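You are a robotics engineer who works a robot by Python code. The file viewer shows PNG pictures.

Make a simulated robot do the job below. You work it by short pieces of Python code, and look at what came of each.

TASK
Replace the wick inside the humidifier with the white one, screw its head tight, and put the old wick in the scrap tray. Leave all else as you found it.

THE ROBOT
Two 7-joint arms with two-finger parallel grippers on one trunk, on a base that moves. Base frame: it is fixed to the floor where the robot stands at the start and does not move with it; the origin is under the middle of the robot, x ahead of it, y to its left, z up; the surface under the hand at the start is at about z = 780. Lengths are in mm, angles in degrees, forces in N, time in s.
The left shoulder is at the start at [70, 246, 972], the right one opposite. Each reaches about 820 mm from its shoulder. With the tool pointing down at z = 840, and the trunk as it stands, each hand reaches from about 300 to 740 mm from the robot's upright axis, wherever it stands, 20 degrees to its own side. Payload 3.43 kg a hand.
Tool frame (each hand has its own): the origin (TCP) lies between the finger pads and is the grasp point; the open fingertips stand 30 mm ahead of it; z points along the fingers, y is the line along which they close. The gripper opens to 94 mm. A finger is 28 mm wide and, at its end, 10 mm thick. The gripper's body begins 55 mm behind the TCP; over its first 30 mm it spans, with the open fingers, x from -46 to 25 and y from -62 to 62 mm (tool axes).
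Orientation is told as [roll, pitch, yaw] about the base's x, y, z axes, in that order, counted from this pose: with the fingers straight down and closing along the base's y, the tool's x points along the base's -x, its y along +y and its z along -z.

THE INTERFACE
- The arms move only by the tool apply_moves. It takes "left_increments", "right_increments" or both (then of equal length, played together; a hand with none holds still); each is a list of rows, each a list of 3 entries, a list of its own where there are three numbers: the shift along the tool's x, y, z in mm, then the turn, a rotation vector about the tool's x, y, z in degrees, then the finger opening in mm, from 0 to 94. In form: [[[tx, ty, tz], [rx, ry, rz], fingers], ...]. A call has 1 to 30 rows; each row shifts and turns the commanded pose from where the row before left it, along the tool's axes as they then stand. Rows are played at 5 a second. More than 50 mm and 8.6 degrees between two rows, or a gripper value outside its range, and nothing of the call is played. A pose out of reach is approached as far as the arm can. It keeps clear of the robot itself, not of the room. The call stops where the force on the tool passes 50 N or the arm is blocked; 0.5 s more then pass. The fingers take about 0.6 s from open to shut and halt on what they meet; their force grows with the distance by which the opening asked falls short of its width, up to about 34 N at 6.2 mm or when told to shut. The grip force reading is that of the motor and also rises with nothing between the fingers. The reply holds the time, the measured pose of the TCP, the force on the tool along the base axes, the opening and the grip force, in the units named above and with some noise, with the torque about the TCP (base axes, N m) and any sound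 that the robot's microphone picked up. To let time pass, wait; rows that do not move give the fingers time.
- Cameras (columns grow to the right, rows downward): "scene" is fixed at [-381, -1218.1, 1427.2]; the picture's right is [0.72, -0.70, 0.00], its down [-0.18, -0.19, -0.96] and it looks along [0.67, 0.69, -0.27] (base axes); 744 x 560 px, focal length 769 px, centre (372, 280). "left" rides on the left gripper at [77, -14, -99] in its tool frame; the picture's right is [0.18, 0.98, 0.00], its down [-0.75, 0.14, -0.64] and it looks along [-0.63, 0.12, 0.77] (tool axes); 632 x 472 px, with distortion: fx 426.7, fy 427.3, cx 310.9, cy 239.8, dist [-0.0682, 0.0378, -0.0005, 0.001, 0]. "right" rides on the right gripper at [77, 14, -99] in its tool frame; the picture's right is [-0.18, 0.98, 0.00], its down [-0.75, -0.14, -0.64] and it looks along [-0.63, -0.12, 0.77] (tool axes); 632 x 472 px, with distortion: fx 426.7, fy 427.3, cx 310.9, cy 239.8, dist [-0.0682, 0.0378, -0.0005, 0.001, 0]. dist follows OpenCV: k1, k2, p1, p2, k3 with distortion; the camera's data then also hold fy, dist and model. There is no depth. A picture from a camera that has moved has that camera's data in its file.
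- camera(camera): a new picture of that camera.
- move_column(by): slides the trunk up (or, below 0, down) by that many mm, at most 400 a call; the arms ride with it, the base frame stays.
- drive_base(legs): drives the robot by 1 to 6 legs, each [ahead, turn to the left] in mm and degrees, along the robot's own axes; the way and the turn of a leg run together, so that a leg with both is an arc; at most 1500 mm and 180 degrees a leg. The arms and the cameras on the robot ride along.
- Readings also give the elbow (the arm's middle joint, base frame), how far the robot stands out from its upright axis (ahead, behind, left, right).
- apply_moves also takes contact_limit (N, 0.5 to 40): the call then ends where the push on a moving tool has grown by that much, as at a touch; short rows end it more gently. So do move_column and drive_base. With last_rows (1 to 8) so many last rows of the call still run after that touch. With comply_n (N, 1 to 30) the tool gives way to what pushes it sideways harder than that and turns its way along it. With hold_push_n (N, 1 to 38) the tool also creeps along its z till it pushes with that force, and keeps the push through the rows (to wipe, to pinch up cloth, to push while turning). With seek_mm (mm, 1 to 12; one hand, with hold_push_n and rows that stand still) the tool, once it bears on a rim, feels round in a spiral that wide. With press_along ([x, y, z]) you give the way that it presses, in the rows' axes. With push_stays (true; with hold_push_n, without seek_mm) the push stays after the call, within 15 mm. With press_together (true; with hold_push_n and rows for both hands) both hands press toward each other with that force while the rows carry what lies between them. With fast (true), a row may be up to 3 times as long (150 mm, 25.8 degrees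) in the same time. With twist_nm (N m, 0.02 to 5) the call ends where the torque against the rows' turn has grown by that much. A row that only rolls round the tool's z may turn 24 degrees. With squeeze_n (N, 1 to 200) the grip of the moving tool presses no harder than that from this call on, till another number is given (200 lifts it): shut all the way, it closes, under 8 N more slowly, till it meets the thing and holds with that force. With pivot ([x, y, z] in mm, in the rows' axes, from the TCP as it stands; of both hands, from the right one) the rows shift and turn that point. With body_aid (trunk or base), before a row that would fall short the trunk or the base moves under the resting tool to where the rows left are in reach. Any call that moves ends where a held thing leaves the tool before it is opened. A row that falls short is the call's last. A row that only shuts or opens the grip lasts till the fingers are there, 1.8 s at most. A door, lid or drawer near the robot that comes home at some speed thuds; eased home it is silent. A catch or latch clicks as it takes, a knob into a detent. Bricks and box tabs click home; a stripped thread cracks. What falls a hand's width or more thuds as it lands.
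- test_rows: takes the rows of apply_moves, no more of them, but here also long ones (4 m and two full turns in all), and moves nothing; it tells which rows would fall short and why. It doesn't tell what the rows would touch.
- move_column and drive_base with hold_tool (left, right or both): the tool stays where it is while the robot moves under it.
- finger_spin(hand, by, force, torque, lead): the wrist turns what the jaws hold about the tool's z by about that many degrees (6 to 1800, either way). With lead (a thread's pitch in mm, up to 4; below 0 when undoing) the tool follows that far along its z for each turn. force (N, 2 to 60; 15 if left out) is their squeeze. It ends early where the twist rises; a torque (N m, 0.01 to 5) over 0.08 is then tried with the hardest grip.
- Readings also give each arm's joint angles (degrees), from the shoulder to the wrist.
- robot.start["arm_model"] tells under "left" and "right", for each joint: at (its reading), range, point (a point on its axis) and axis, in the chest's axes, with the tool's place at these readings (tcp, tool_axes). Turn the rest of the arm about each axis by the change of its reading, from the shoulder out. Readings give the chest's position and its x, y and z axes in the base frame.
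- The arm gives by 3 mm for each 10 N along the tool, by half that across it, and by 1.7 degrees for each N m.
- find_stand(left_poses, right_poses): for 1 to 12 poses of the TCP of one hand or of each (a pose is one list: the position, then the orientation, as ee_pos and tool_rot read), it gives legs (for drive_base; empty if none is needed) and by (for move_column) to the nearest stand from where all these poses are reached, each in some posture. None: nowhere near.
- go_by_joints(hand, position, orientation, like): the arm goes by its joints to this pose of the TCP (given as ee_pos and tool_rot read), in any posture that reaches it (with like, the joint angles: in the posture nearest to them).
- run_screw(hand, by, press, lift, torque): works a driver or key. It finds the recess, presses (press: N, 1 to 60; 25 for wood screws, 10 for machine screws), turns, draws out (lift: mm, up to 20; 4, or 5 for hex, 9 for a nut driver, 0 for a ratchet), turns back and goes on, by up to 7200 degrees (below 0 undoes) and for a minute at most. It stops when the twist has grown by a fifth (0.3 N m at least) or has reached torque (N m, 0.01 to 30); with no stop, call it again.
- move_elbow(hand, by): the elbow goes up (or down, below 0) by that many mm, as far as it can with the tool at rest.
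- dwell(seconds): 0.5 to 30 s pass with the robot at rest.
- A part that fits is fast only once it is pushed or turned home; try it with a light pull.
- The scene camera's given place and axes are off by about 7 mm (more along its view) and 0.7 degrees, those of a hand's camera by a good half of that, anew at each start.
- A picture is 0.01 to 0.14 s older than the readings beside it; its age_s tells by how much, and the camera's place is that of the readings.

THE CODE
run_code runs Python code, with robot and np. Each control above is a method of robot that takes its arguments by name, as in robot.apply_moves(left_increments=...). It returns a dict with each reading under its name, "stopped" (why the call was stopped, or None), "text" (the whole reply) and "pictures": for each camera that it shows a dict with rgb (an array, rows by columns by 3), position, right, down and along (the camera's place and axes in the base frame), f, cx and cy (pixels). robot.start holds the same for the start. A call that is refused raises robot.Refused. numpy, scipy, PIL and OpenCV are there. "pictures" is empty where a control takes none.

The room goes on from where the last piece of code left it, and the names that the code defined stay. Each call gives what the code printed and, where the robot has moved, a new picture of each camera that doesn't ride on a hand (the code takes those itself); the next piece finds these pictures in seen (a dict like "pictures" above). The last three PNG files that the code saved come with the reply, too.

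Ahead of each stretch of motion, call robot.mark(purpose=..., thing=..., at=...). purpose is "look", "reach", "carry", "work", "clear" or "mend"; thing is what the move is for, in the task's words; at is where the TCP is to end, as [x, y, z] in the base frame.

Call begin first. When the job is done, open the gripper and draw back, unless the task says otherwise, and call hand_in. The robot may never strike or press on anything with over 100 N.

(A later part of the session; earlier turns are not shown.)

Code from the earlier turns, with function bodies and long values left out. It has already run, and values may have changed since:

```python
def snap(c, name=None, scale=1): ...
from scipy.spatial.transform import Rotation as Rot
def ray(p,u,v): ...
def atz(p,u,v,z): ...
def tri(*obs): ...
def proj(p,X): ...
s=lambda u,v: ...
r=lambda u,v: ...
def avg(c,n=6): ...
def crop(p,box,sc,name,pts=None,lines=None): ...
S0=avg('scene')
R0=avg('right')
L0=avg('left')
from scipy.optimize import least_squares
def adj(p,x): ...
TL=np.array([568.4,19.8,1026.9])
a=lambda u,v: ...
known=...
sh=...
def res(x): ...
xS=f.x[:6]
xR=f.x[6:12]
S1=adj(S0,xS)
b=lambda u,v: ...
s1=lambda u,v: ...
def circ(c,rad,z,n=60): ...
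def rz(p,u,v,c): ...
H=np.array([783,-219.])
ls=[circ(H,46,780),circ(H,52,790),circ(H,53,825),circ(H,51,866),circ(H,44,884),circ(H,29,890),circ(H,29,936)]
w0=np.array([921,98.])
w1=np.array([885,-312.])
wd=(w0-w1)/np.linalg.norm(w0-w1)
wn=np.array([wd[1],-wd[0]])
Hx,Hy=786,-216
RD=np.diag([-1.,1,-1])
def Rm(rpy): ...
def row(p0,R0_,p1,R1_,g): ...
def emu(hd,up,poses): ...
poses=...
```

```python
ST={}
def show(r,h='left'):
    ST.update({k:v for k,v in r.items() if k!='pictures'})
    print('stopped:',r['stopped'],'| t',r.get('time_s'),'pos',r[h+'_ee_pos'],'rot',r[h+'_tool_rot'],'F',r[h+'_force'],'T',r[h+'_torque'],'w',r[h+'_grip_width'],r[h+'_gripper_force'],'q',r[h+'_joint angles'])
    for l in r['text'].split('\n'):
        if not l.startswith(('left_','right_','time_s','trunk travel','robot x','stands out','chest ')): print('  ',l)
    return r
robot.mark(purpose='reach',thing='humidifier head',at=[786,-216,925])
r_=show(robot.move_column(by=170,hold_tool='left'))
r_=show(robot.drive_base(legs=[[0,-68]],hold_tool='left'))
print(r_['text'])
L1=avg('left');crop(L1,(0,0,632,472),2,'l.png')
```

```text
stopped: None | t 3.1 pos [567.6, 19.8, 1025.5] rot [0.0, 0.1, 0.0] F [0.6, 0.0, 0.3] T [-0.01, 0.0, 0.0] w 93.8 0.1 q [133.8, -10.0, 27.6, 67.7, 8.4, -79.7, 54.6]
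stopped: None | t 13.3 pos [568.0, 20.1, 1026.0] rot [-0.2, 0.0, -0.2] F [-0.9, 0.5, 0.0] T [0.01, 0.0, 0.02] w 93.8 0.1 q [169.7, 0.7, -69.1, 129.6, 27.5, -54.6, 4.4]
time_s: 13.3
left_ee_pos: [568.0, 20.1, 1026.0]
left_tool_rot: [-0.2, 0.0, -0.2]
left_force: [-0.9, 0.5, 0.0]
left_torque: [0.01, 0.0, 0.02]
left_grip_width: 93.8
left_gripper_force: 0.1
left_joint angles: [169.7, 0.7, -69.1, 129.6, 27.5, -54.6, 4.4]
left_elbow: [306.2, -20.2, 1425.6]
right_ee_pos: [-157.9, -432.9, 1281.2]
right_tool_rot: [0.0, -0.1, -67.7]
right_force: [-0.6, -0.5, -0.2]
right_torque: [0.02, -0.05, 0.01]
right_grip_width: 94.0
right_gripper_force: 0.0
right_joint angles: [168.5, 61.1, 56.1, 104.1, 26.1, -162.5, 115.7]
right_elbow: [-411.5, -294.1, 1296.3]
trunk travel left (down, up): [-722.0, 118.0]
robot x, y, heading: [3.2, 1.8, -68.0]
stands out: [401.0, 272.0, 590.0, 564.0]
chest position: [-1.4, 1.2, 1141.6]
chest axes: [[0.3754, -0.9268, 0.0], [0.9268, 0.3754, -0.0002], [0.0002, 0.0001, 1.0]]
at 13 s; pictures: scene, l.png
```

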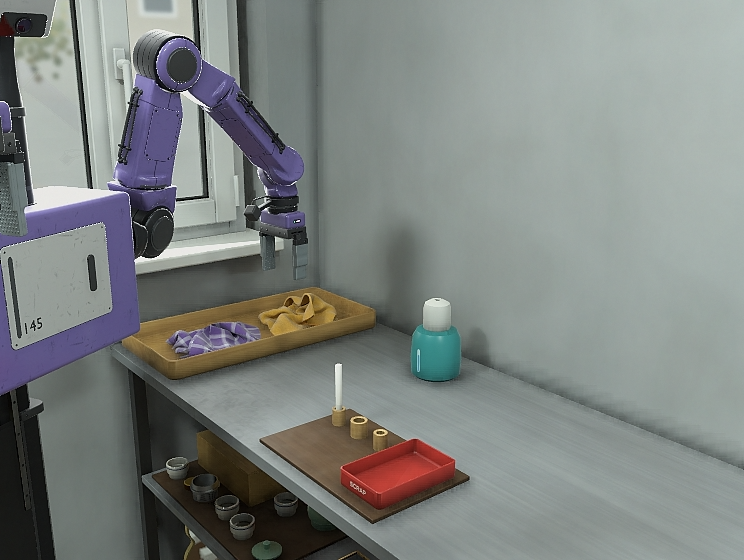

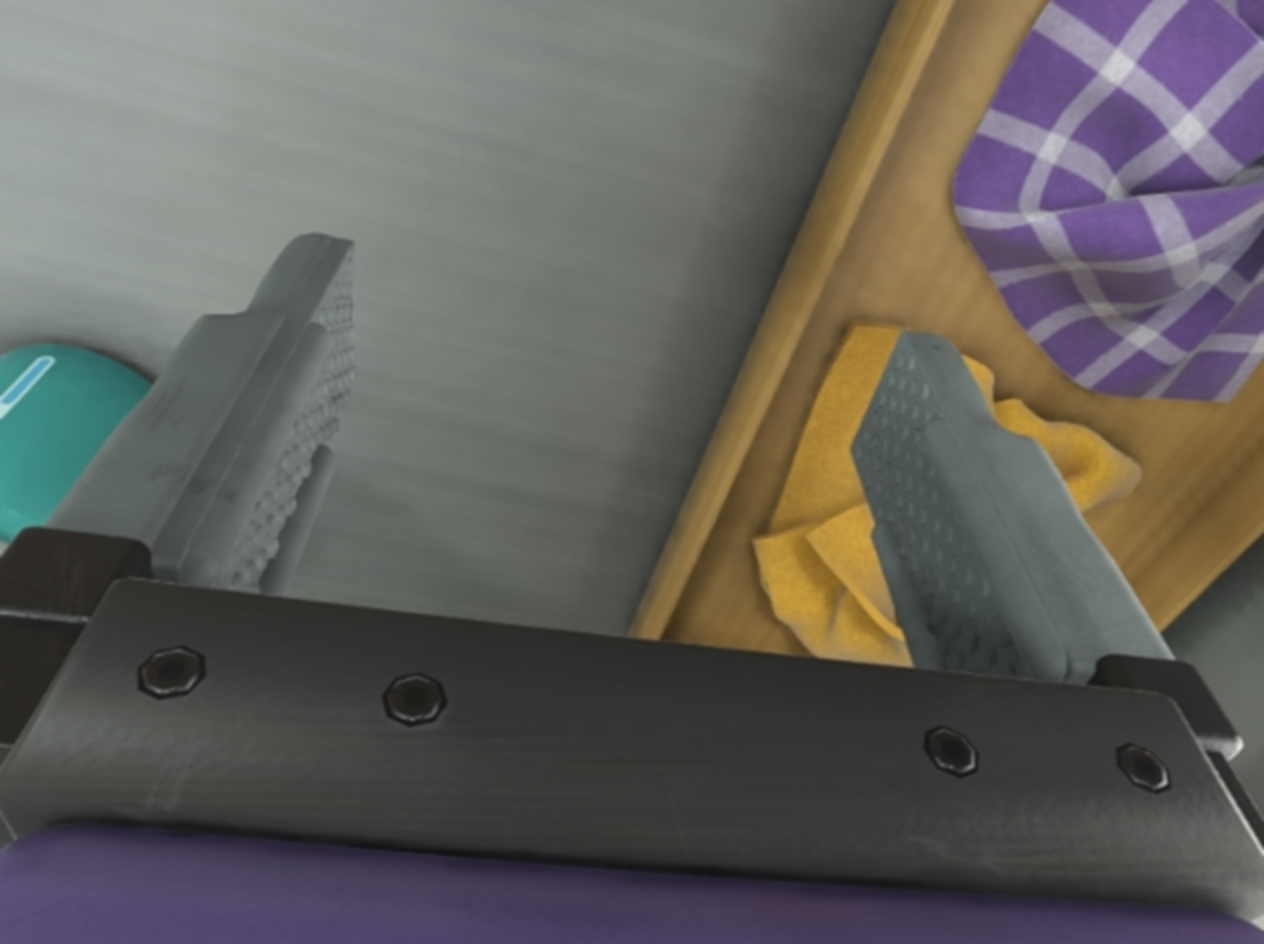

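```python
from scipy.spatial.transform import Slerp
def cur(h='left'): return np.array(ST[h+'_ee_pos'],float),Rm(ST[h+'_tool_rot'])
G={'left':94.,'right':94.}
def plan(wps,h='left',step=38,rstep=7.5,blend=30,start=None,ease=True):
    # wps: (pos, rpy or matrix, grip); corners are rounded, ends are eased
    p0,R0_=start or cur(h)
    P=[p0]+[np.array(w[0],float) for w in wps]
    Rs=[R0_]+[(np.array(w[1]) if np.shape(w[1])==(3,3) else Rm(w[1])) for w in wps]
    gs=[G[h]]+[w[2] for w in wps]
    L=[max(np.linalg.norm(P[i+1]-P[i])/step,np.degrees(Rot.from_matrix(Rs[i].T@Rs[i+1]).magnitude())/rstep,1e-3) for i in range(len(wps))]
    S=np.r_[0,np.cumsum(L)];sl=Slerp(S,Rot.from_matrix(Rs));P=np.array(P)
    lin=lambda t:np.array([np.interp(t,S,P[:,k]) for k in range(3)])
    def pos(t):
        for i in range(1,len(wps)):
            w=min(blend/step,L[i-1]/2,L[i]/2)
            if abs(t-S[i])<w:
                u=(t-S[i]+w)/(2*w);return (1-u)**2*lin(S[i]-w)+2*u*(1-u)*P[i]+u*u*lin(S[i]+w)
        return lin(t)
    n=int(np.ceil(S[-1]))
    w=np.ones(n+1 if ease else n)
    if ease and len(w)>2:w[0]=w[-1]=.5
    ts=np.minimum(np.cumsum(w)/w.sum()*S[-1],S[-1])
    rows=[];p,R_=p0,R0_
    for t in ts:
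        p1,R1_=pos(t),sl(t).as_matrix();rows.append(row(p,R_,p1,R1_,np.interp(t,S,gs)));p,R_=p1,R1_
    return rows
def play(rows,h='left',test=True,**kw):
    if test:
        t=robot.test_rows(**{h+'_increments':rows})['text']
        if 'every row is in reach' not in t: raise RuntimeError(t)
    r=robot.apply_moves(**{h+'_increments':rows},**kw);G[h]=rows[-1][2]
    return show(r,h)
def go(wps,h='left',step=38,rstep=7.5,blend=30,**kw):
    return play(plan(wps,h,step,rstep,blend),h,**kw)
VIEWS={}
def view(name,h='left',n=6):
    rs=[robot.camera(camera=h) for _ in range(n)]
    ps=[r['pictures'][h] for r in rs]
    p=dict(ps[-1]);p['rgb']=np.mean([q['rgb'].astype(float) for q in ps[1:]],0).round().astype(np.uint8)
    for k in ('position','right','down','along'): p[k]=np.mean([q[k] for q in ps[1:]],0)
    p['tcp']=cur(h);VIEWS[name]=p
    return p
SL1=avg('scene');SL1['tcp']=cur()
go([([770,-203,1003],[0,0,-50],94)])
V=view('h1');crop(V,(0,0,632,472),2,'l.png',lines=[circ([786,-216],29,933),circ([786,-216],44,880),circ([786,-216],52,790),circ([786,-216],4,945)])
```

```text
stopped: None | t 15.8 pos [769.8, -202.6, 1006.4] rot [-0.2, 0.1, -50.0] F [0.4, 0.8, -0.4] T [-0.05, 0.0, -0.01] w 93.8 0.0 q [132.0, 26.2, -41.0, 61.3, 39.7, -80.8, -10.9]
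   left joints allow a turn about the tool's z of: [200.0, -190.0]
at 16 s; pictures: scene, l.png
```

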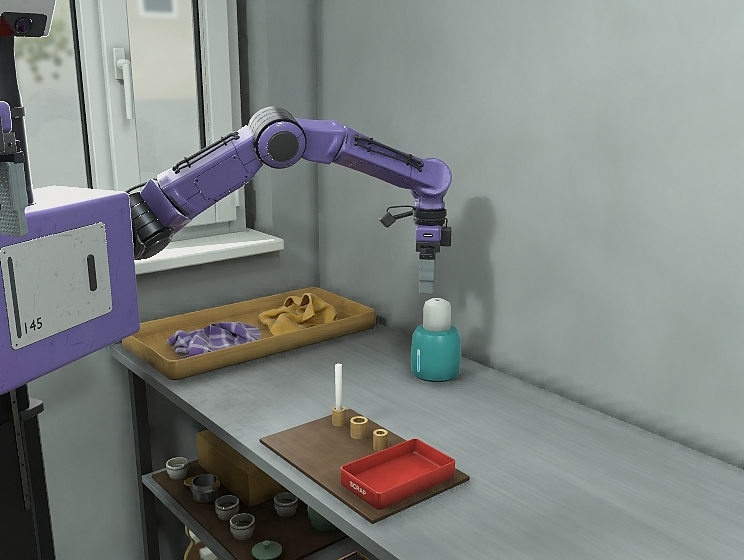

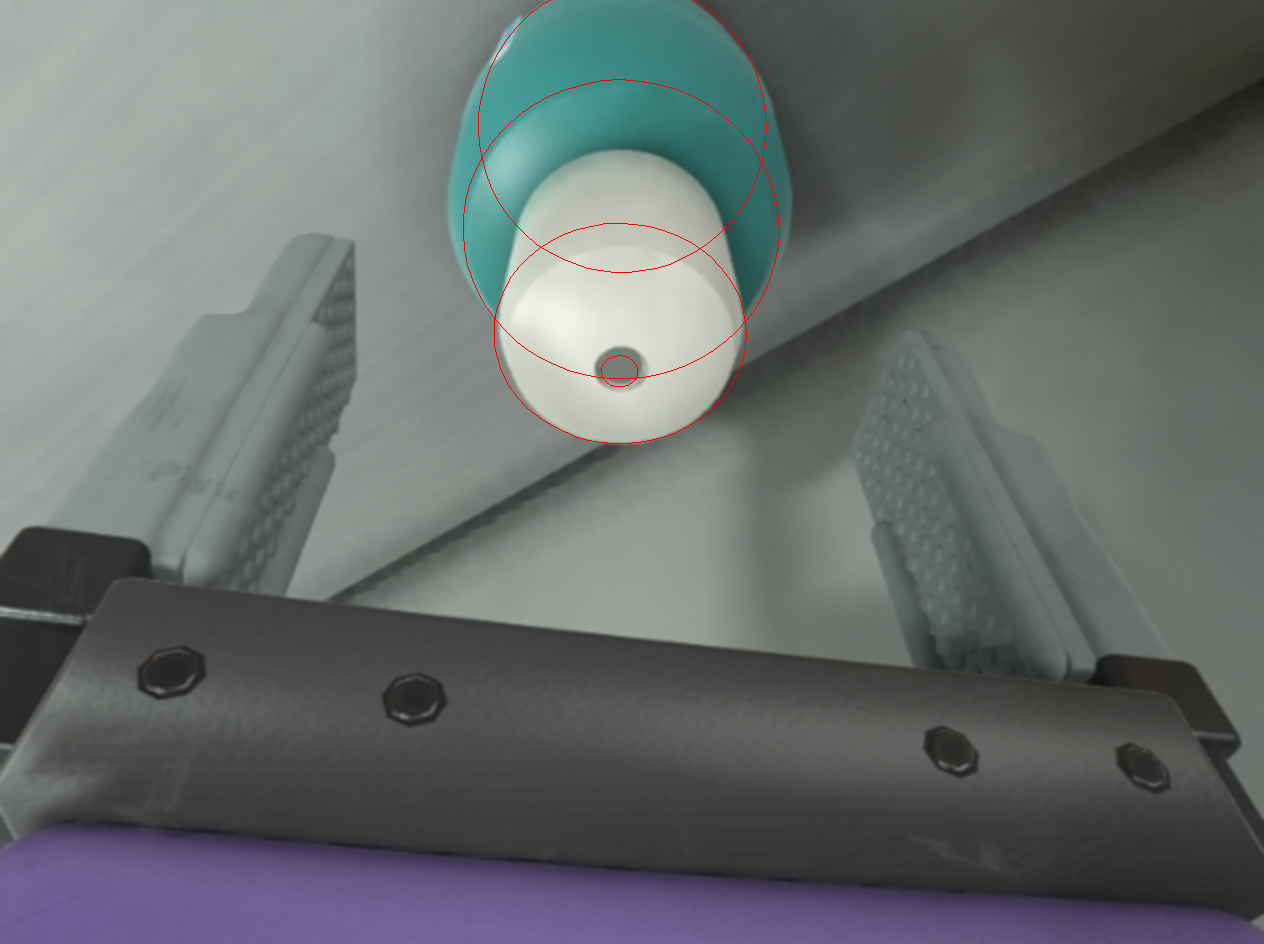

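```python
SH=adj(avg('scene'),xS)
print(robot.camera(camera='left')['text'])
p,R_=cur()
pts=[p+R_@[dx,dy,30] for dx in(-14,14) for dy in (-57,-47,47,57)]
crop(SH,(370,190,480,340),8,'a.png',pts+[[786,-216,945]])
p,R_=SL1['tcp']
crop(adj(SL1,xS),(235,180,325,290),9,'b.png',[p+R_@[dx,dy,30] for dx in(-14,14) for dy in (-57,-47,47,57)])
crop(V,(130,60,480,260),4,'c.png',pts)
print(tri((V,621/2-.5,368.5/2-.5),b(475,148)))
```

```text
taken
(array([ 786.2, -215.8,  943.6]), [0.1, 0.1])
at 16 s; pictures: a.png, b.png, c.png
```

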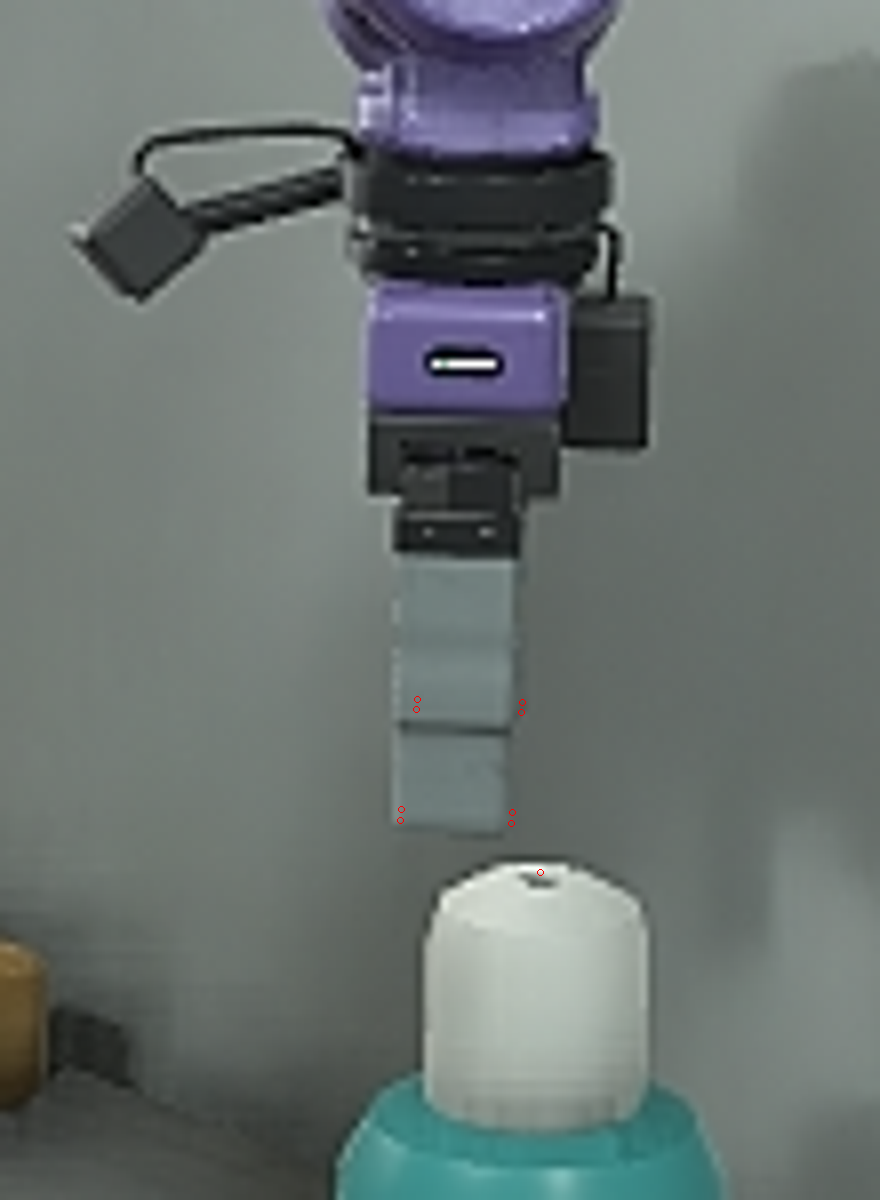

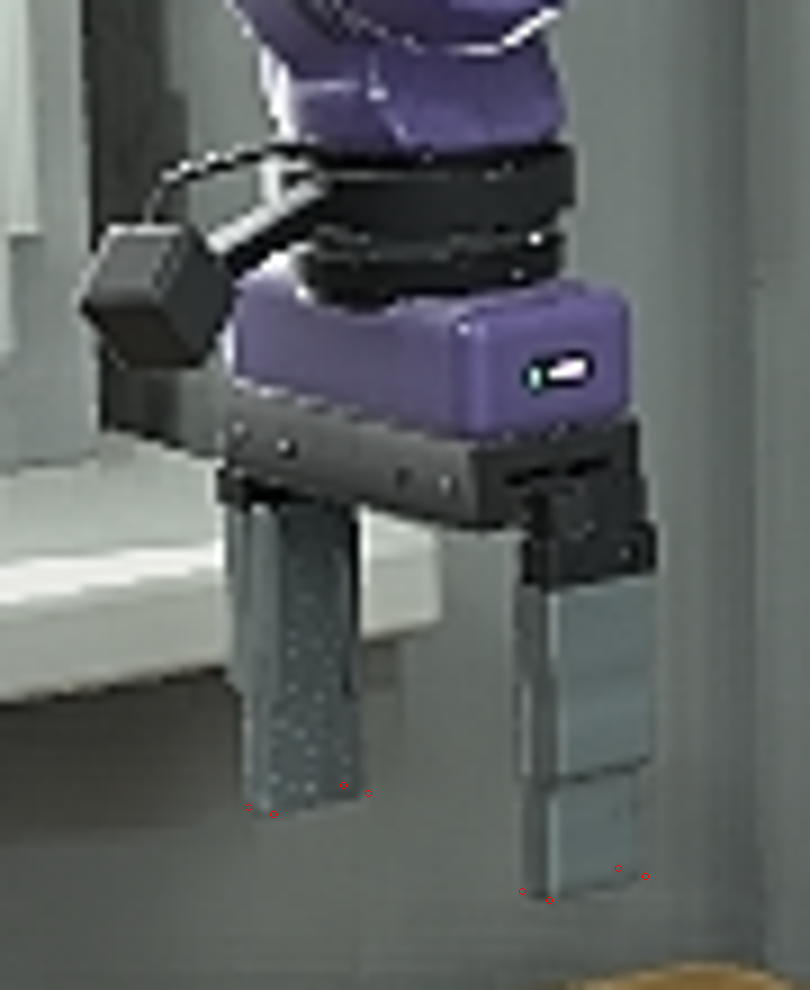

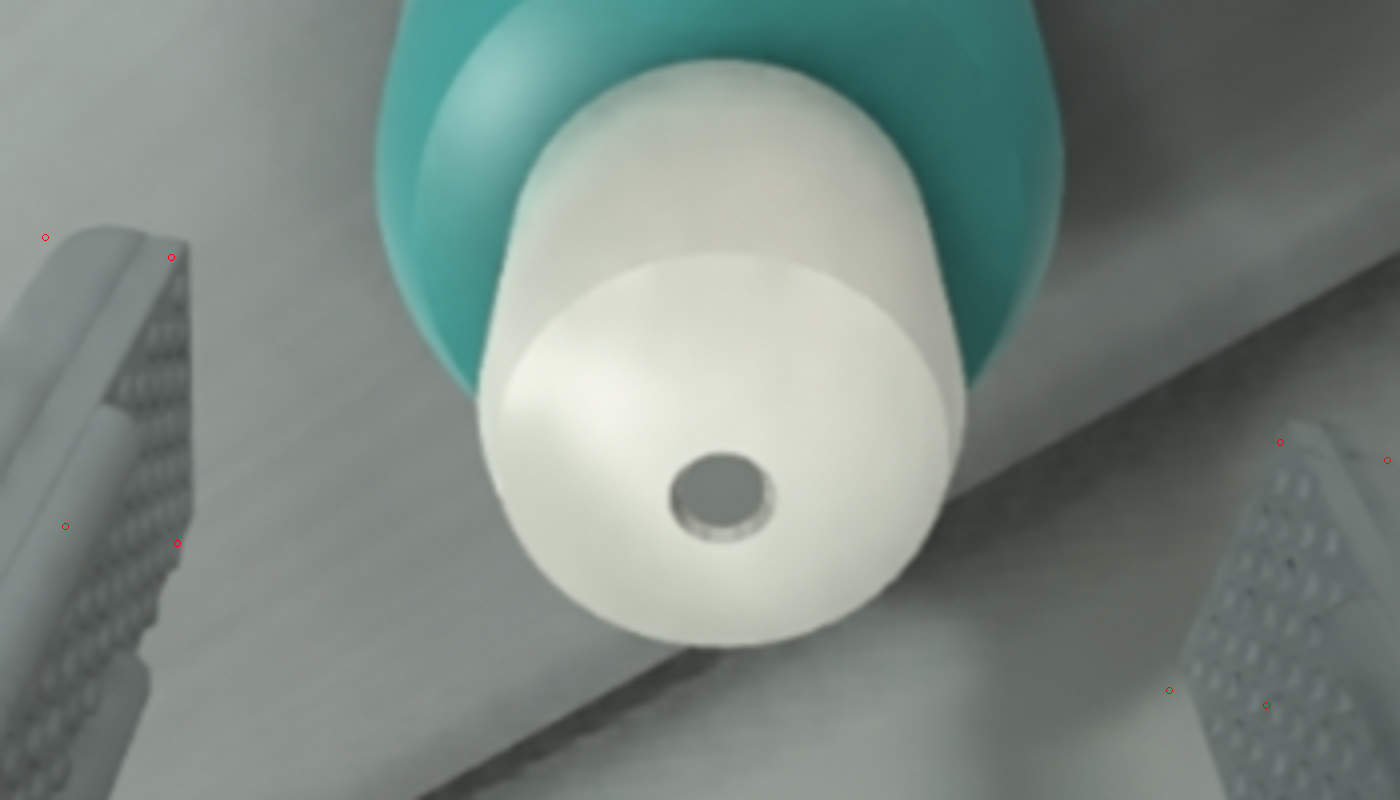

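```python
cf=lambda box,sc,u,v:np.array([box[0]+u/sc-.5,box[1]+v/sc-.5])
# hand camera nominal pose in tool frame, from the readings
p,R_=V['tcp']
print(R_.T@(V['position']-p),R_.T@V['right'],R_.T@V['down'],R_.T@V['along'])
CT=dict(V);CT['position']=R_.T@(V['position']-p)
for k in('right','down','along'):CT[k]=R_.T@V[k]
bx=(130,60)
fing=[([14,-46.9,30],cf(bx,4,189,241)),([-14,-46.9,30],cf(bx,4,194,515)),([14,46.9,30],cf(bx,4,1291,420)),([-14,46.9,30],cf(bx,4,1181,664))]
p,R_=V['tcp'];bx=(370,190)
knownS=list(known)+[(p+R_@[14,-57,30],cf(bx,8,393,828)),(p+R_@[-14,-57,30],cf(bx,8,508,832))]
p,R_=SL1['tcp'];bx=(235,180)
knownS+=[(p+R_@[14,-57,30],cf(bx,9,548,900)),(p+R_@[-14,-57,30],cf(bx,9,642,878)),(p+R_@[14,47,30],cf(bx,9,272,818)),(p+R_@[-14,47,30],cf(bx,9,365,797))]
OBS={'hole':[('S',np.array(b(475,148)[1:])),('h1',cf((130,60),4,722,497))]}
xL=np.zeros(6)
def cam(n): return adj(S0,xS) if n=='S' else adj(R0,xR) if n=='R' else adj(VIEWS[n],xL)
for i,n in enumerate(['wicktop','A','B','C','corner','t1','t2','t3','t4']):
    OBS[n]=[('S',np.array(s(*sh[i][0])[1:])),('R',np.array(r(*sh[i][1])[1:]))]
def ba():
    global xS,xR,xL,PT
    names=list(OBS);P0=np.array([tri(*[(cam(c),*uv) for c,uv in OBS[n]])[0] for n in names])
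    def res(x):
        cs={'S':adj(S0,x[:6]),'R':adj(R0,x[6:12])};P=dict(zip(names,x[18:].reshape(-1,3)))
        o=[x[:3]/[4,4,7],x[3:6]/.45,x[6:9]/2.5,x[9:12]/.27,x[12:15]/2.5,x[15:18]/.27]
        for X,uv in knownS:o.append((proj(cs['S'],X)[0]-uv)/.7)
        c=adj(CT,x[12:18])
        for X,uv in fing:o.append((proj(c,X)[0]-uv)/2)
        for n in names:
            for c,uv in OBS[n]:
                if c not in cs:cs[c]=adj(VIEWS[c],x[12:18])
                o.append((proj(cs[c],P[n])[0]-uv)/(.6 if c=='S' else 1.2))
        o.append([(P['corner'][2]-786)/5,(P['A'][2]-P['C'][2])/.5]);t=np.array([P['t%d'%i][2] for i in(1,2,3,4)]);o.append((t-t.mean())/.5)
        return np.concatenate(o)
    f=least_squares(res,np.r_[xS,xR,xL,P0.ravel()])
    xS,xR,xL=f.x[:6],f.x[6:12],f.x[12:18];PT=dict(zip(names,f.x[18:].reshape(-1,3)))
    print('cost',f.cost,'xS',xS,'xL',xL)
    for n in names:print(n,PT[n],[(c,(proj(cam(c),PT[n])[0]-uv).round(1).tolist()) for c,uv in OBS[n]])
ba()
print('wall',atz(cam('h1'),165,300,780),atz(cam('h1'),307,223,780),atz(cam('h1'),631,40,780))
H=PT['hole'][:2]
go([([*H,978],[0,0,-75],88),([*H,925],[0,0,-110],76)],step=25,blend=15)
V=view('h2');crop(cam('h2'),(0,0,632,472),2,'l.png',lines=[circ(H,28,886),circ(H,26,937),circ(H,5.5,PT['hole'][2])])
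```

```text
[ 79.4  -14.02 -97.71] [ 0.18  0.98 -0.  ] [-0.75  0.14 -0.64] [-0.63  0.12  0.77]
cost 15.48498759766662 xS [-0.18  4.03 -6.03 -0.49  0.22 -0.16] xL [-1.04  1.86 -0.69 -0.08 -0.05  0.04]
hole [ 786.33 -217.49  945.52] [('S', [0.1, -0.1]), ('h1', [-0.0, -0.1])]
wicktop [ 467.66 -262.02  903.43] [('S', [-0.1, 0.1]), ('R', [-0.1, 0.3])]
A [ 469.55 -261.07  815.93] [('S', [0.5, -0.0]), ('R', [0.5, -0.9])]
B [ 464.16 -320.19  815.64] [('S', [0.2, -0.1]), ('R', [0.1, -0.4])]
C [ 458.11 -379.79  815.88] [('S', [0.1, -0.2]), ('R', [-0.0, -0.4])]
corner [ 527.08 -227.53  785.31] [('S', [0.1, -0.1]), ('R', [0.1, -0.3])]
t1 [ 487.53 -433.73  812.17] [('S', [0.0, 0.3]), ('R', [0.3, 0.1])]
t2 [ 332.5  -415.37  812.  ] [('S', [-1.5, 0.3]), ('R', [-1.4, 3.0])]
t3 [ 324.15 -511.52  812.02] [('S', [0.7, -0.4]), ('R', [0.4, -1.7])]
t4 [ 478.42 -527.35  812.12] [('S', [-0.0, 0.1]), ('R', [0.1, 0.2])]
wall [ 880.81 -511.71  780.  ] [ 899.08 -315.53  780.  ] [919.83 -25.2  780.  ]
stopped: None | t 18.3 pos [787.3, -216.8, 921.5] rot [0.0, 0.1, -110.0] F [0.1, -0.4, -0.9] T [0.01, -0.05, 0.0] w 77.2 0.0 q [121.5, 36.1, -25.6, 52.3, 26.4, -74.2, -67.0]
   left joints allow a turn about the tool's z of: [130.0, -250.0]
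at 18 s; pictures: scene, l.png
```

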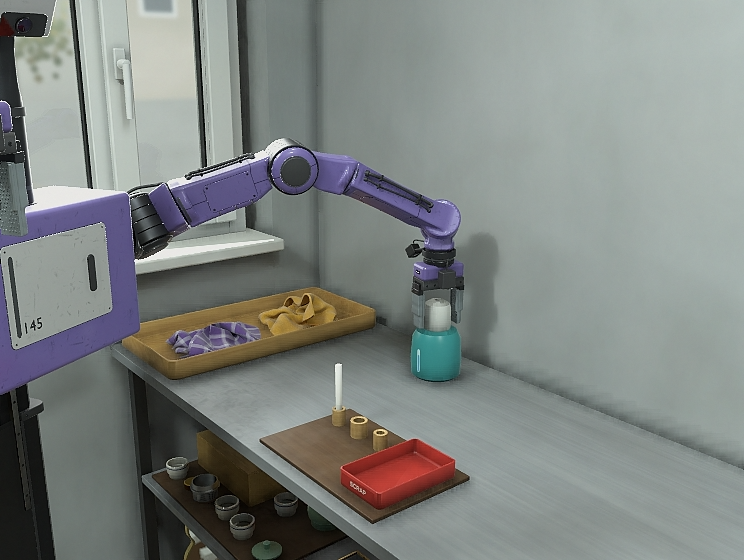

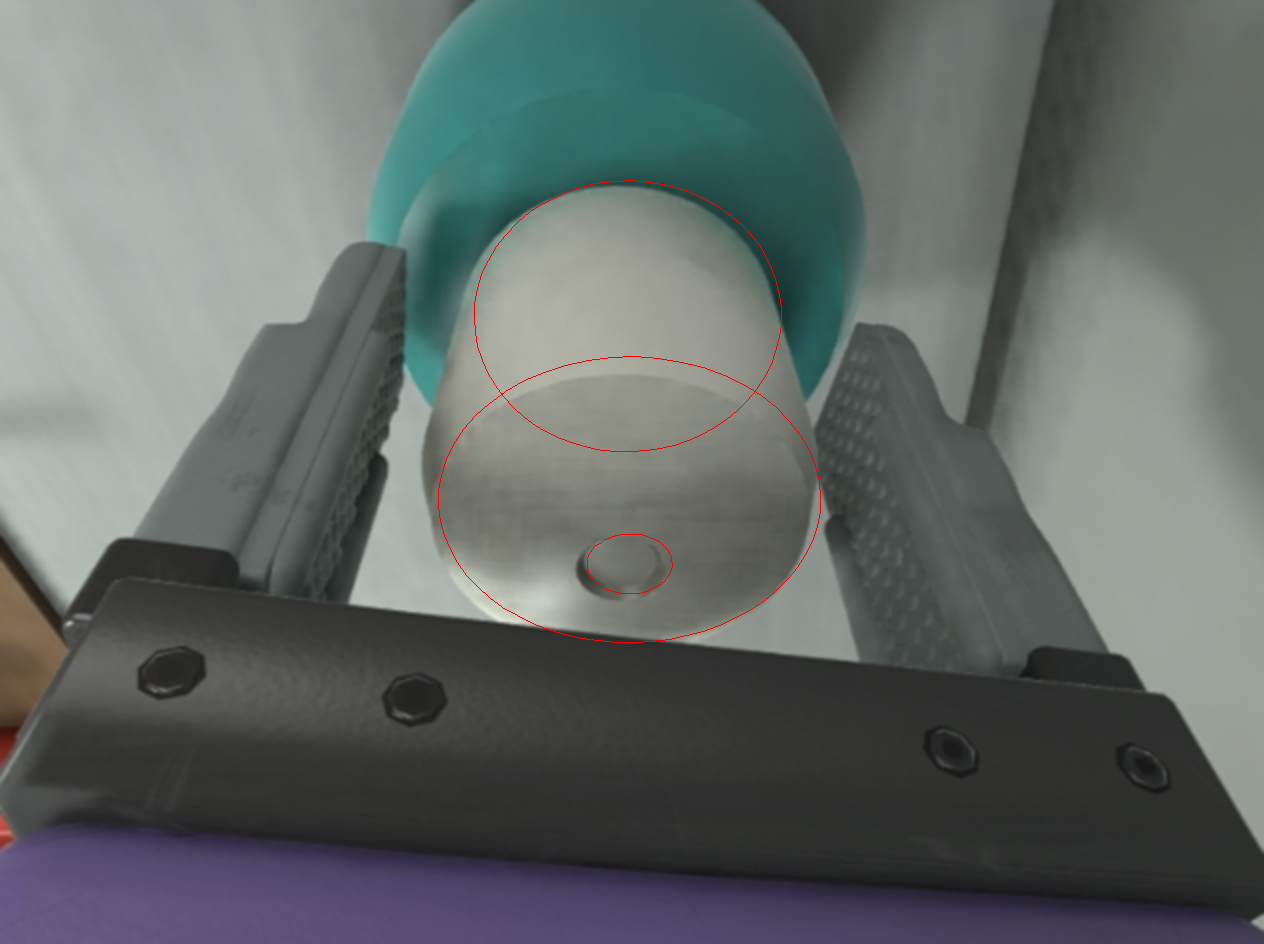

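```python
offs=[];Ms=[]
for P_,(p,R_) in ((L0,(TL,Rm([0,.1,0]))),(L1,SL1['tcp']),(VIEWS['h2'],VIEWS['h2']['tcp'])):
    offs.append(R_.T@(P_['position']-p));Ms.append(R_.T@np.stack([P_['right'],P_['down'],P_['along']],1))
print(offs)
CTp=np.mean(offs,0);CTM=Rot.from_matrix(Ms).mean().as_matrix()
CT['position']=CTp;CT['right'],CT['down'],CT['along']=CTM.T
def tcp_of(P_):
    R_=Rot.from_matrix(np.stack([P_['right'],P_['down'],P_['along']],1)@CTM.T).as_matrix()
    return P_['position']-R_@CTp,R_
def rpy(R_):return Rot.from_matrix(R_@RD).as_euler('xyz',degrees=True)
for n in VIEWS: 
    VIEWS[n]['tcp']=tcp_of(VIEWS[n]);print(n,VIEWS[n]['tcp'][0],rpy(VIEWS[n]['tcp'][1]))
print(np.array([snap('left')['position'] for _ in range(5)]))
p,R_=VIEWS['h1']['tcp'];bx=(370,190)
knownS[5:7]=[(p+R_@[14,-57,30],cf(bx,8,393,828)),(p+R_@[-14,-57,30],cf(bx,8,508,832))]
crop(VIEWS['h2'],(270,250,350,320),10,'a.png')
OBS['hole'].append(('h2',cf((0,0),2,623,567)))
ba()
```

```text
[array([ 79.47, -14.9 , -99.96]), array([  76.75,  -13.92, -100.85]), array([ 77.99, -15.13, -99.76])]
h1 [ 769.27 -201.11 1003.79] [ -0.15   0.21 -50.11]
h2 [ 786.8  -216.61  920.99] [   0.02    0.16 -110.06]
[[ 799.7 -138.5 1021.4]
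 [ 799.7 -138.5 1021.4]
 [ 799.7 -138.5 1021.4]
 [ 799.7 -138.5 1021.4]
 [ 799.7 -138.5 1021.4]]
cost 14.80796363485883 xS [ 0.66  3.31 -2.   -0.55  0.16  0.17] xL [-0.59 -0.84  0.36 -0.1   0.03  0.11]
hole [ 786.14 -216.3   943.06] [('S', [0.2, 0.1]), ('h1', [0.1, 0.7]), ('h2', [-0.4, -0.3])]
wicktop [ 466.33 -261.67  903.47] [('S', [-0.2, 0.1]), ('R', [-0.1, 0.5])]
A [ 467.94 -260.53  816.22] [('S', [0.5, 0.0]), ('R', [0.6, -0.9])]
B [ 462.44 -319.52  815.93] [('S', [0.2, -0.1]), ('R', [0.1, -0.4])]
C [ 456.31 -378.98  816.15] [('S', [0.1, -0.3]), ('R', [-0.1, -0.5])]
corner [ 525.18 -227.1   785.64] [('S', [0.1, -0.1]), ('R', [0.1, -0.4])]
t1 [ 485.49 -432.84  812.34] [('S', [0.0, 0.1]), ('R', [0.2, -0.0])]
t2 [ 331.19 -414.22  812.28] [('S', [-1.5, 0.5]), ('R', [-1.2, 3.1])]
t3 [ 322.72 -510.13  812.28] [('S', [0.7, -0.3]), ('R', [0.5, -1.6])]
t4 [ 476.22 -526.22  812.26] [('S', [-0.0, -0.1]), ('R', [-0.1, 0.0])]
at 18 s; pictures: a.png
```

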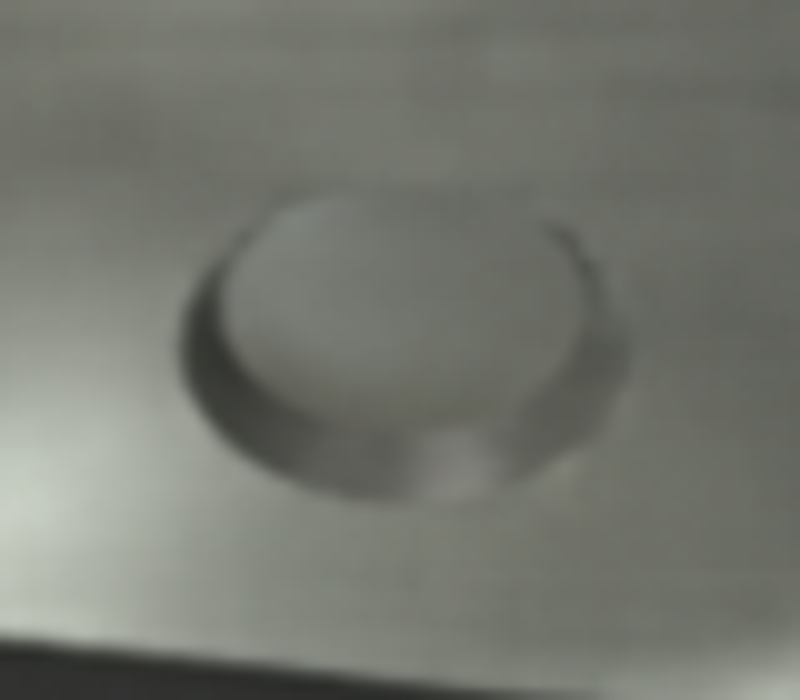

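```python
CMD={'left':(np.array([786.8,-216.7,921.6]),Rm([0,0.1,-110]))}
def meas(h='left'): return np.array(ST[h+'_ee_pos'],float),Rm(ST[h+'_tool_rot'])
def cur(h='left'): return CMD.get(h) or meas(h)
def play(rows,h='left',test=True,**kw):
    if test:
        t=robot.test_rows(**{h+'_increments':rows})['text']
        if 'every row is in reach' not in t: raise RuntimeError(t)
    p,R_=cur(h);p=p.copy()
    r=robot.apply_moves(**{h+'_increments':rows},**kw);G[h]=rows[-1][2]
    for t,w,g in rows: p=p+R_@t;R_=R_@Rot.from_rotvec(np.radians(w)).as_matrix()
    show(r,h)
    if r['stopped'] or 'hold_push_n' in kw or 'comply_n' in kw: CMD[h]=meas(h)
    else: CMD[h]=(p,R_)
    print('   cmd',CMD[h][0],rpy(CMD[h][1]))
    return r
Z=[0,0,0]
robot.mark(purpose='work',thing='humidifier head',at=[786,-216,922])
play([[Z,Z,0]])
play([[Z,[0,0,-6],0]]*4,twist_nm=1.5)
SA=avg('scene');crop(SA,(390,285,480,395),10,'b.png')
V=view('h3');crop(V,(0,0,632,472),2,'l.png')
```

```text
stopped: None | t 19.2 pos [786.9, -217.1, 921.3] rot [0.1, 0.2, -110.1] F [-2.0, 0.7, -0.5] T [-0.03, -0.05, 0.0] w 57.6 34.0 q [121.7, 35.9, -25.7, 52.7, 26.2, -73.9, -67.1]
   left joints allow a turn about the tool's z of: [130.0, -250.0]
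   cmd [ 786.8 -216.7  921.6] [   0.     0.1 -110. ]
stopped: None | t 20.5 pos [788.0, -217.3, 921.6] rot [0.2, 0.3, -85.9] F [2.2, 0.2, -0.4] T [0.01, -0.04, -0.1] w 57.6 34.1 q [120.5, 34.2, -28.6, 52.3, 30.8, -74.4, -44.4]
   left joints allow a turn about the tool's z of: [150.0, -220.0]
   cmd [ 786.8 -216.7  921.6] [  0.04   0.09 -86.  ]
at 21 s; pictures: scene, b.png, l.png
```

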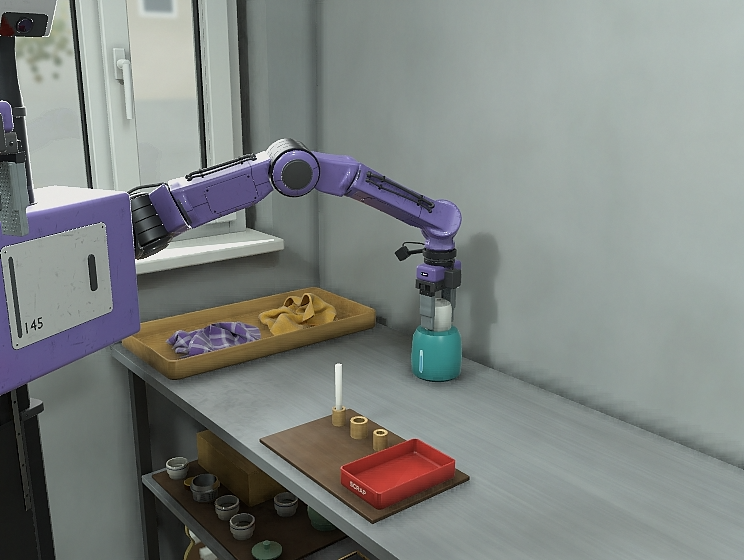

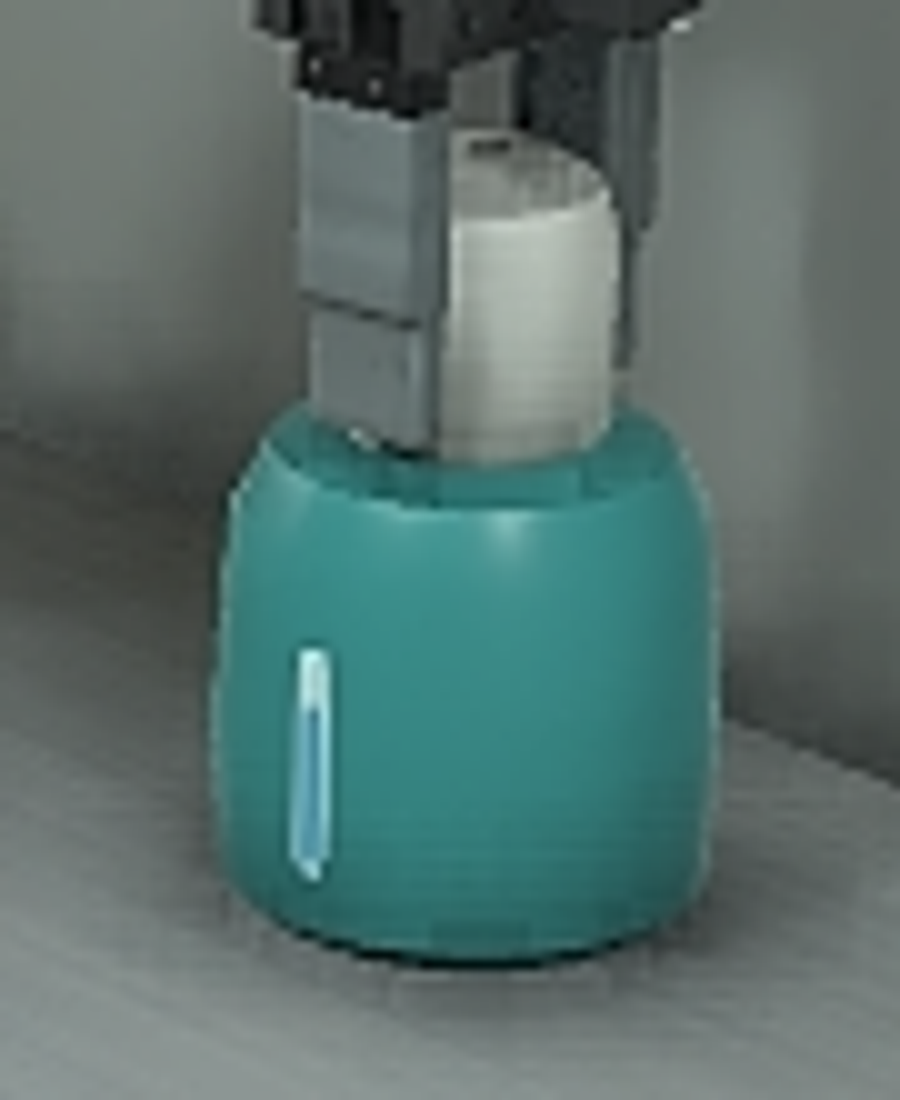

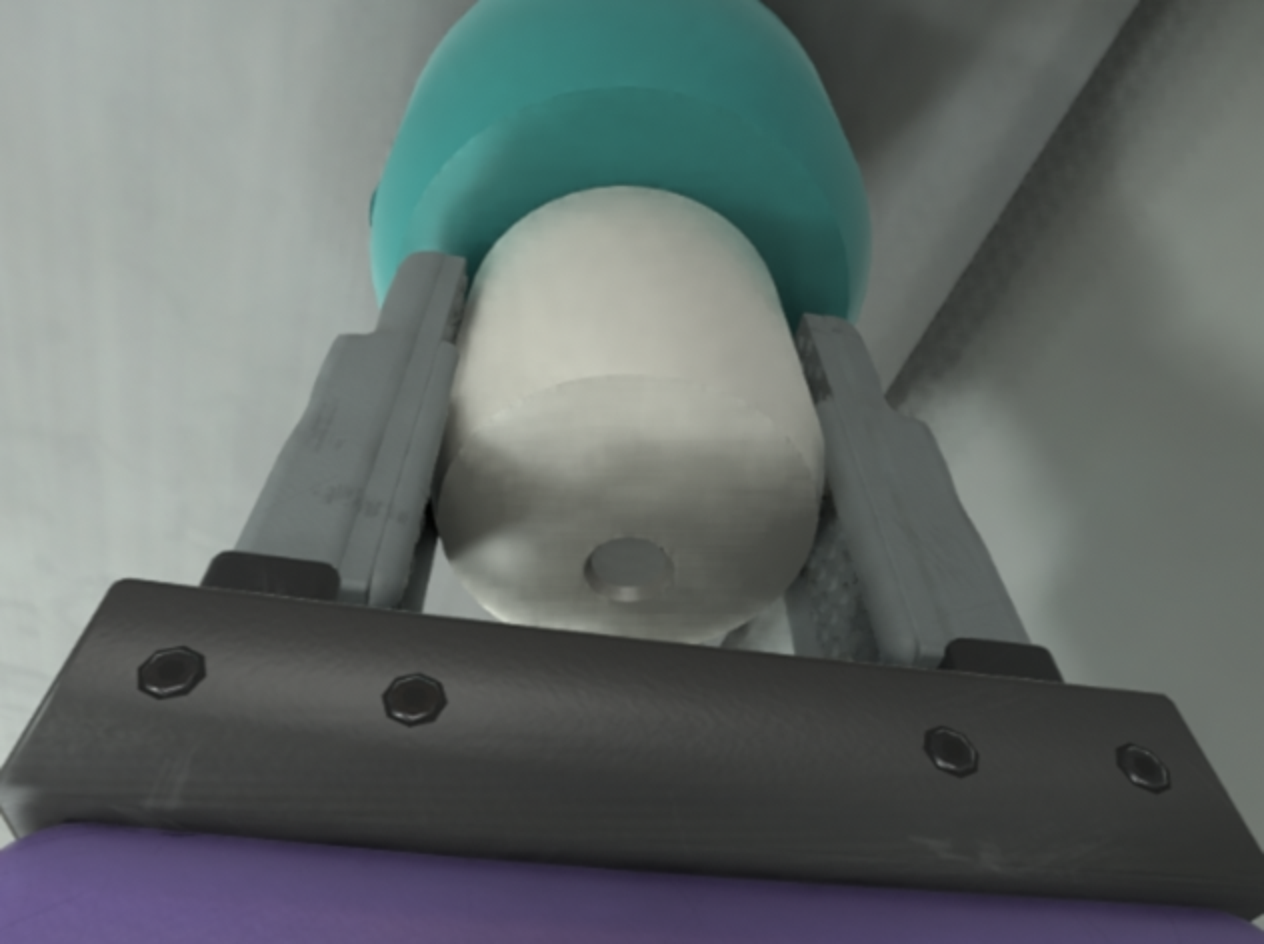

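```python
def tank(P_):
    im=P_['rgb'].astype(float)
    sub=im[358:368,400:472]
    teal=(sub[...,1]+sub[...,2])/2-sub[...,0]
    g=sub.sum(2).mean(0);t=teal.mean(0)
    x=np.arange(400,472)
    m=np.where(t>25)[0];l,r_=m[0],m[-1]
    le=np.interp(25,[t[l-1],t[l]],[x[l-1],x[l]]);re=np.interp(25,[t[r_+1],t[r_]],[x[r_+1],x[r_]])
    bl=sub[...,2].mean(0);w=np.clip(bl-160,0,None);w[:l]=0;w[r_:]=0
    u=(w*x).sum()/max(w.sum(),1e-6);c=(le+re)/2
    return dict(c=round(c,2),u=round(u,2),ang=round(float(np.degrees(np.arcsin(np.clip((u-c)/25.3,-1,1)))),1))
print(tank(S0),tank(SA))
play([[[0,0,1.5],Z,0]]+[[Z,[0,0,-8],0]]*4,twist_nm=1.5)
SA=avg('scene');crop(SA,(390,285,480,395),10,'b.png');print(tank(SA))
V=view('h4');crop(V,(0,0,632,472),2,'l.png')
```

```text
{'c': np.float64(435.11), 'u': np.float64(417.99), 'ang': -42.6} {'c': np.float64(435.78), 'u': np.float64(421.37), 'ang': -34.7}
stopped: None | t 22.0 pos [787.9, -217.1, 921.9] rot [0.1, 0.1, -54.1] F [2.5, 0.0, 2.4] T [0.18, 0.2, -0.05] w 57.0 33.2 q [118.3, 31.7, -33.4, 52.0, 38.7, -75.4, -15.3]
   left joints allow a turn about the tool's z of: [180.0, -190.0]
   cmd [ 786.8 -216.7  920.1] [  0.08   0.06 -54.  ]
{'c': np.float64(435.73), 'u': np.float64(421.36), 'ang': -34.6}
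at 22 s; pictures: scene, b.png, l.png
```

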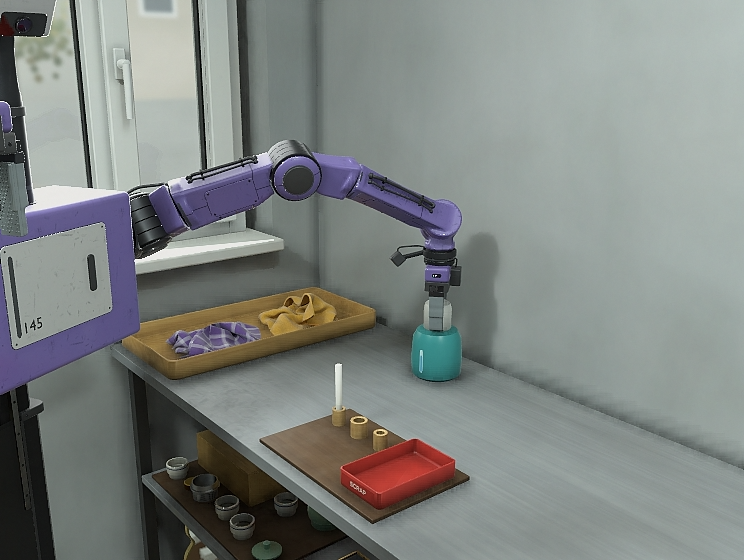

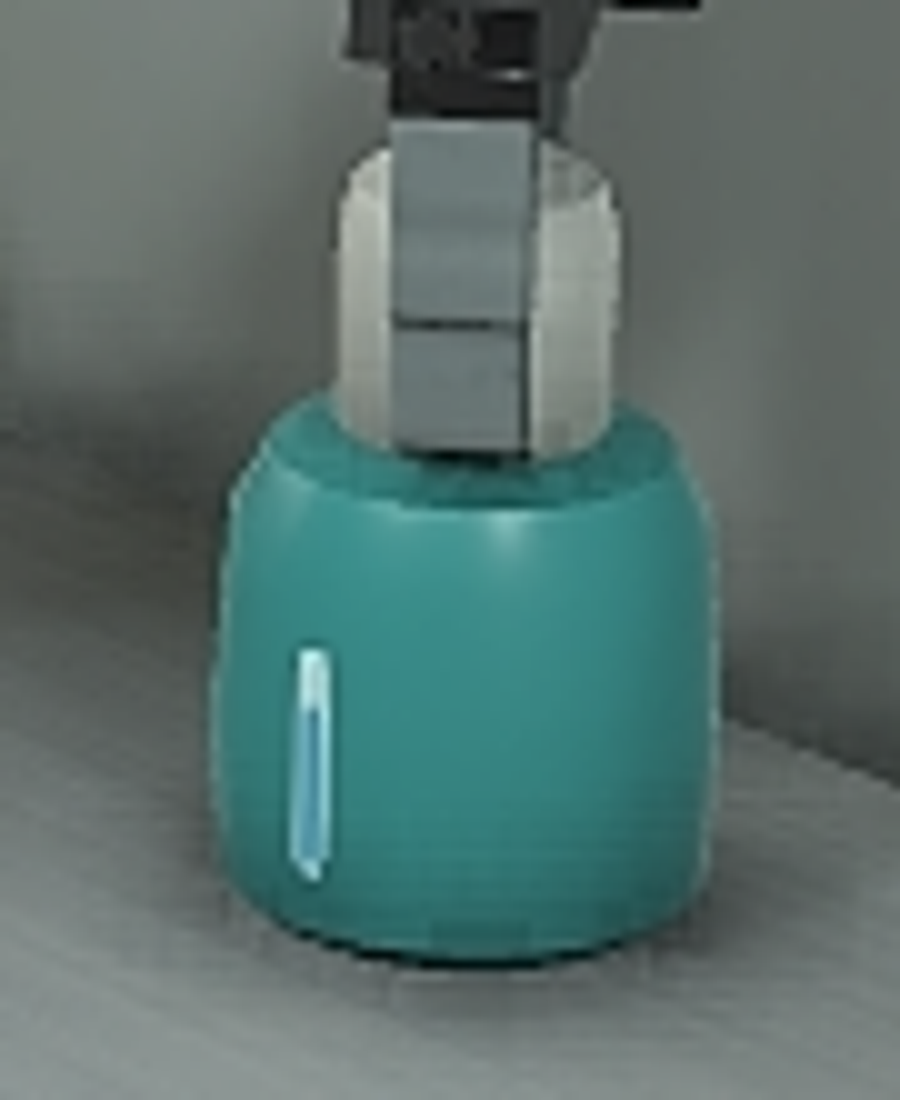

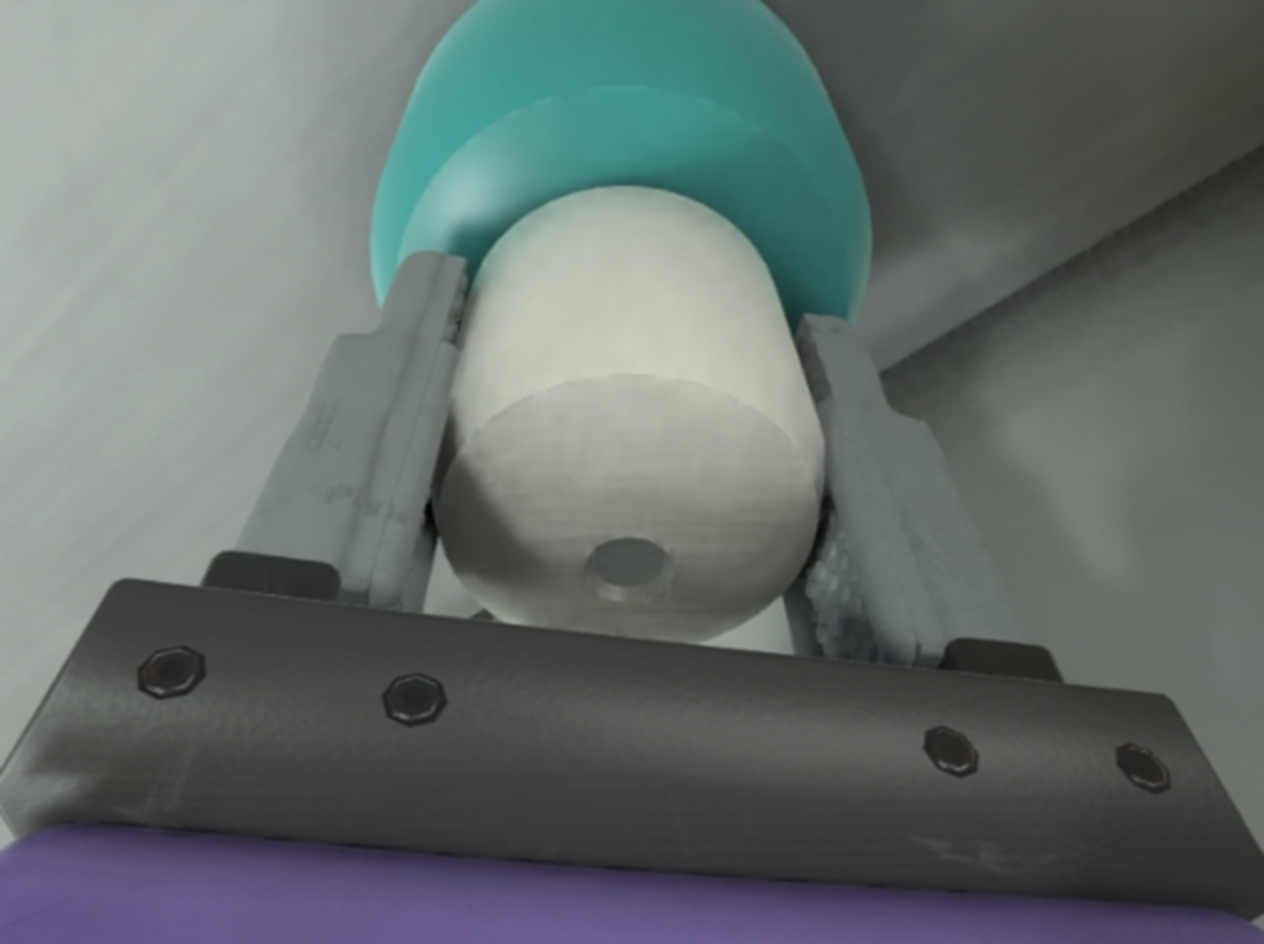

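```python
def roll(deg,dz,g,n=None):
    n=n or int(np.ceil(abs(deg)/23))
    return [[[0,0,dz/n],[0,0,deg/n],g] for _ in range(n)]
try: play(roll(-164,-1.0,0),twist_nm=.8)
except robot.Refused as e:
    print(e);play(roll(-164,0,0),twist_nm=.8)
SA=avg('scene');crop(SA,(390,285,480,395),10,'b.png');print(tank(SA))
V=view('h5');crop(V,(0,0,632,472),2,'l.png')
```

```text
stopped: None | t 24.2 pos [787.2, -217.8, 924.2] rot [-0.1, 0.2, 109.9] F [2.1, 1.6, 4.9] T [-0.11, 0.15, -0.03] w 57.1 34.0 q [111.6, 24.4, -48.1, 52.2, 62.3, -80.3, 142.4]
   left joints allow a turn about the tool's z of: [350.0, -30.0]
   cmd [ 786.8 -216.7  921.1] [ -0.06  -0.08 110.  ]
{'c': np.float64(435.7), 'u': np.float64(421.34), 'ang': -34.6}
at 24 s; pictures: scene, b.png, l.png
```

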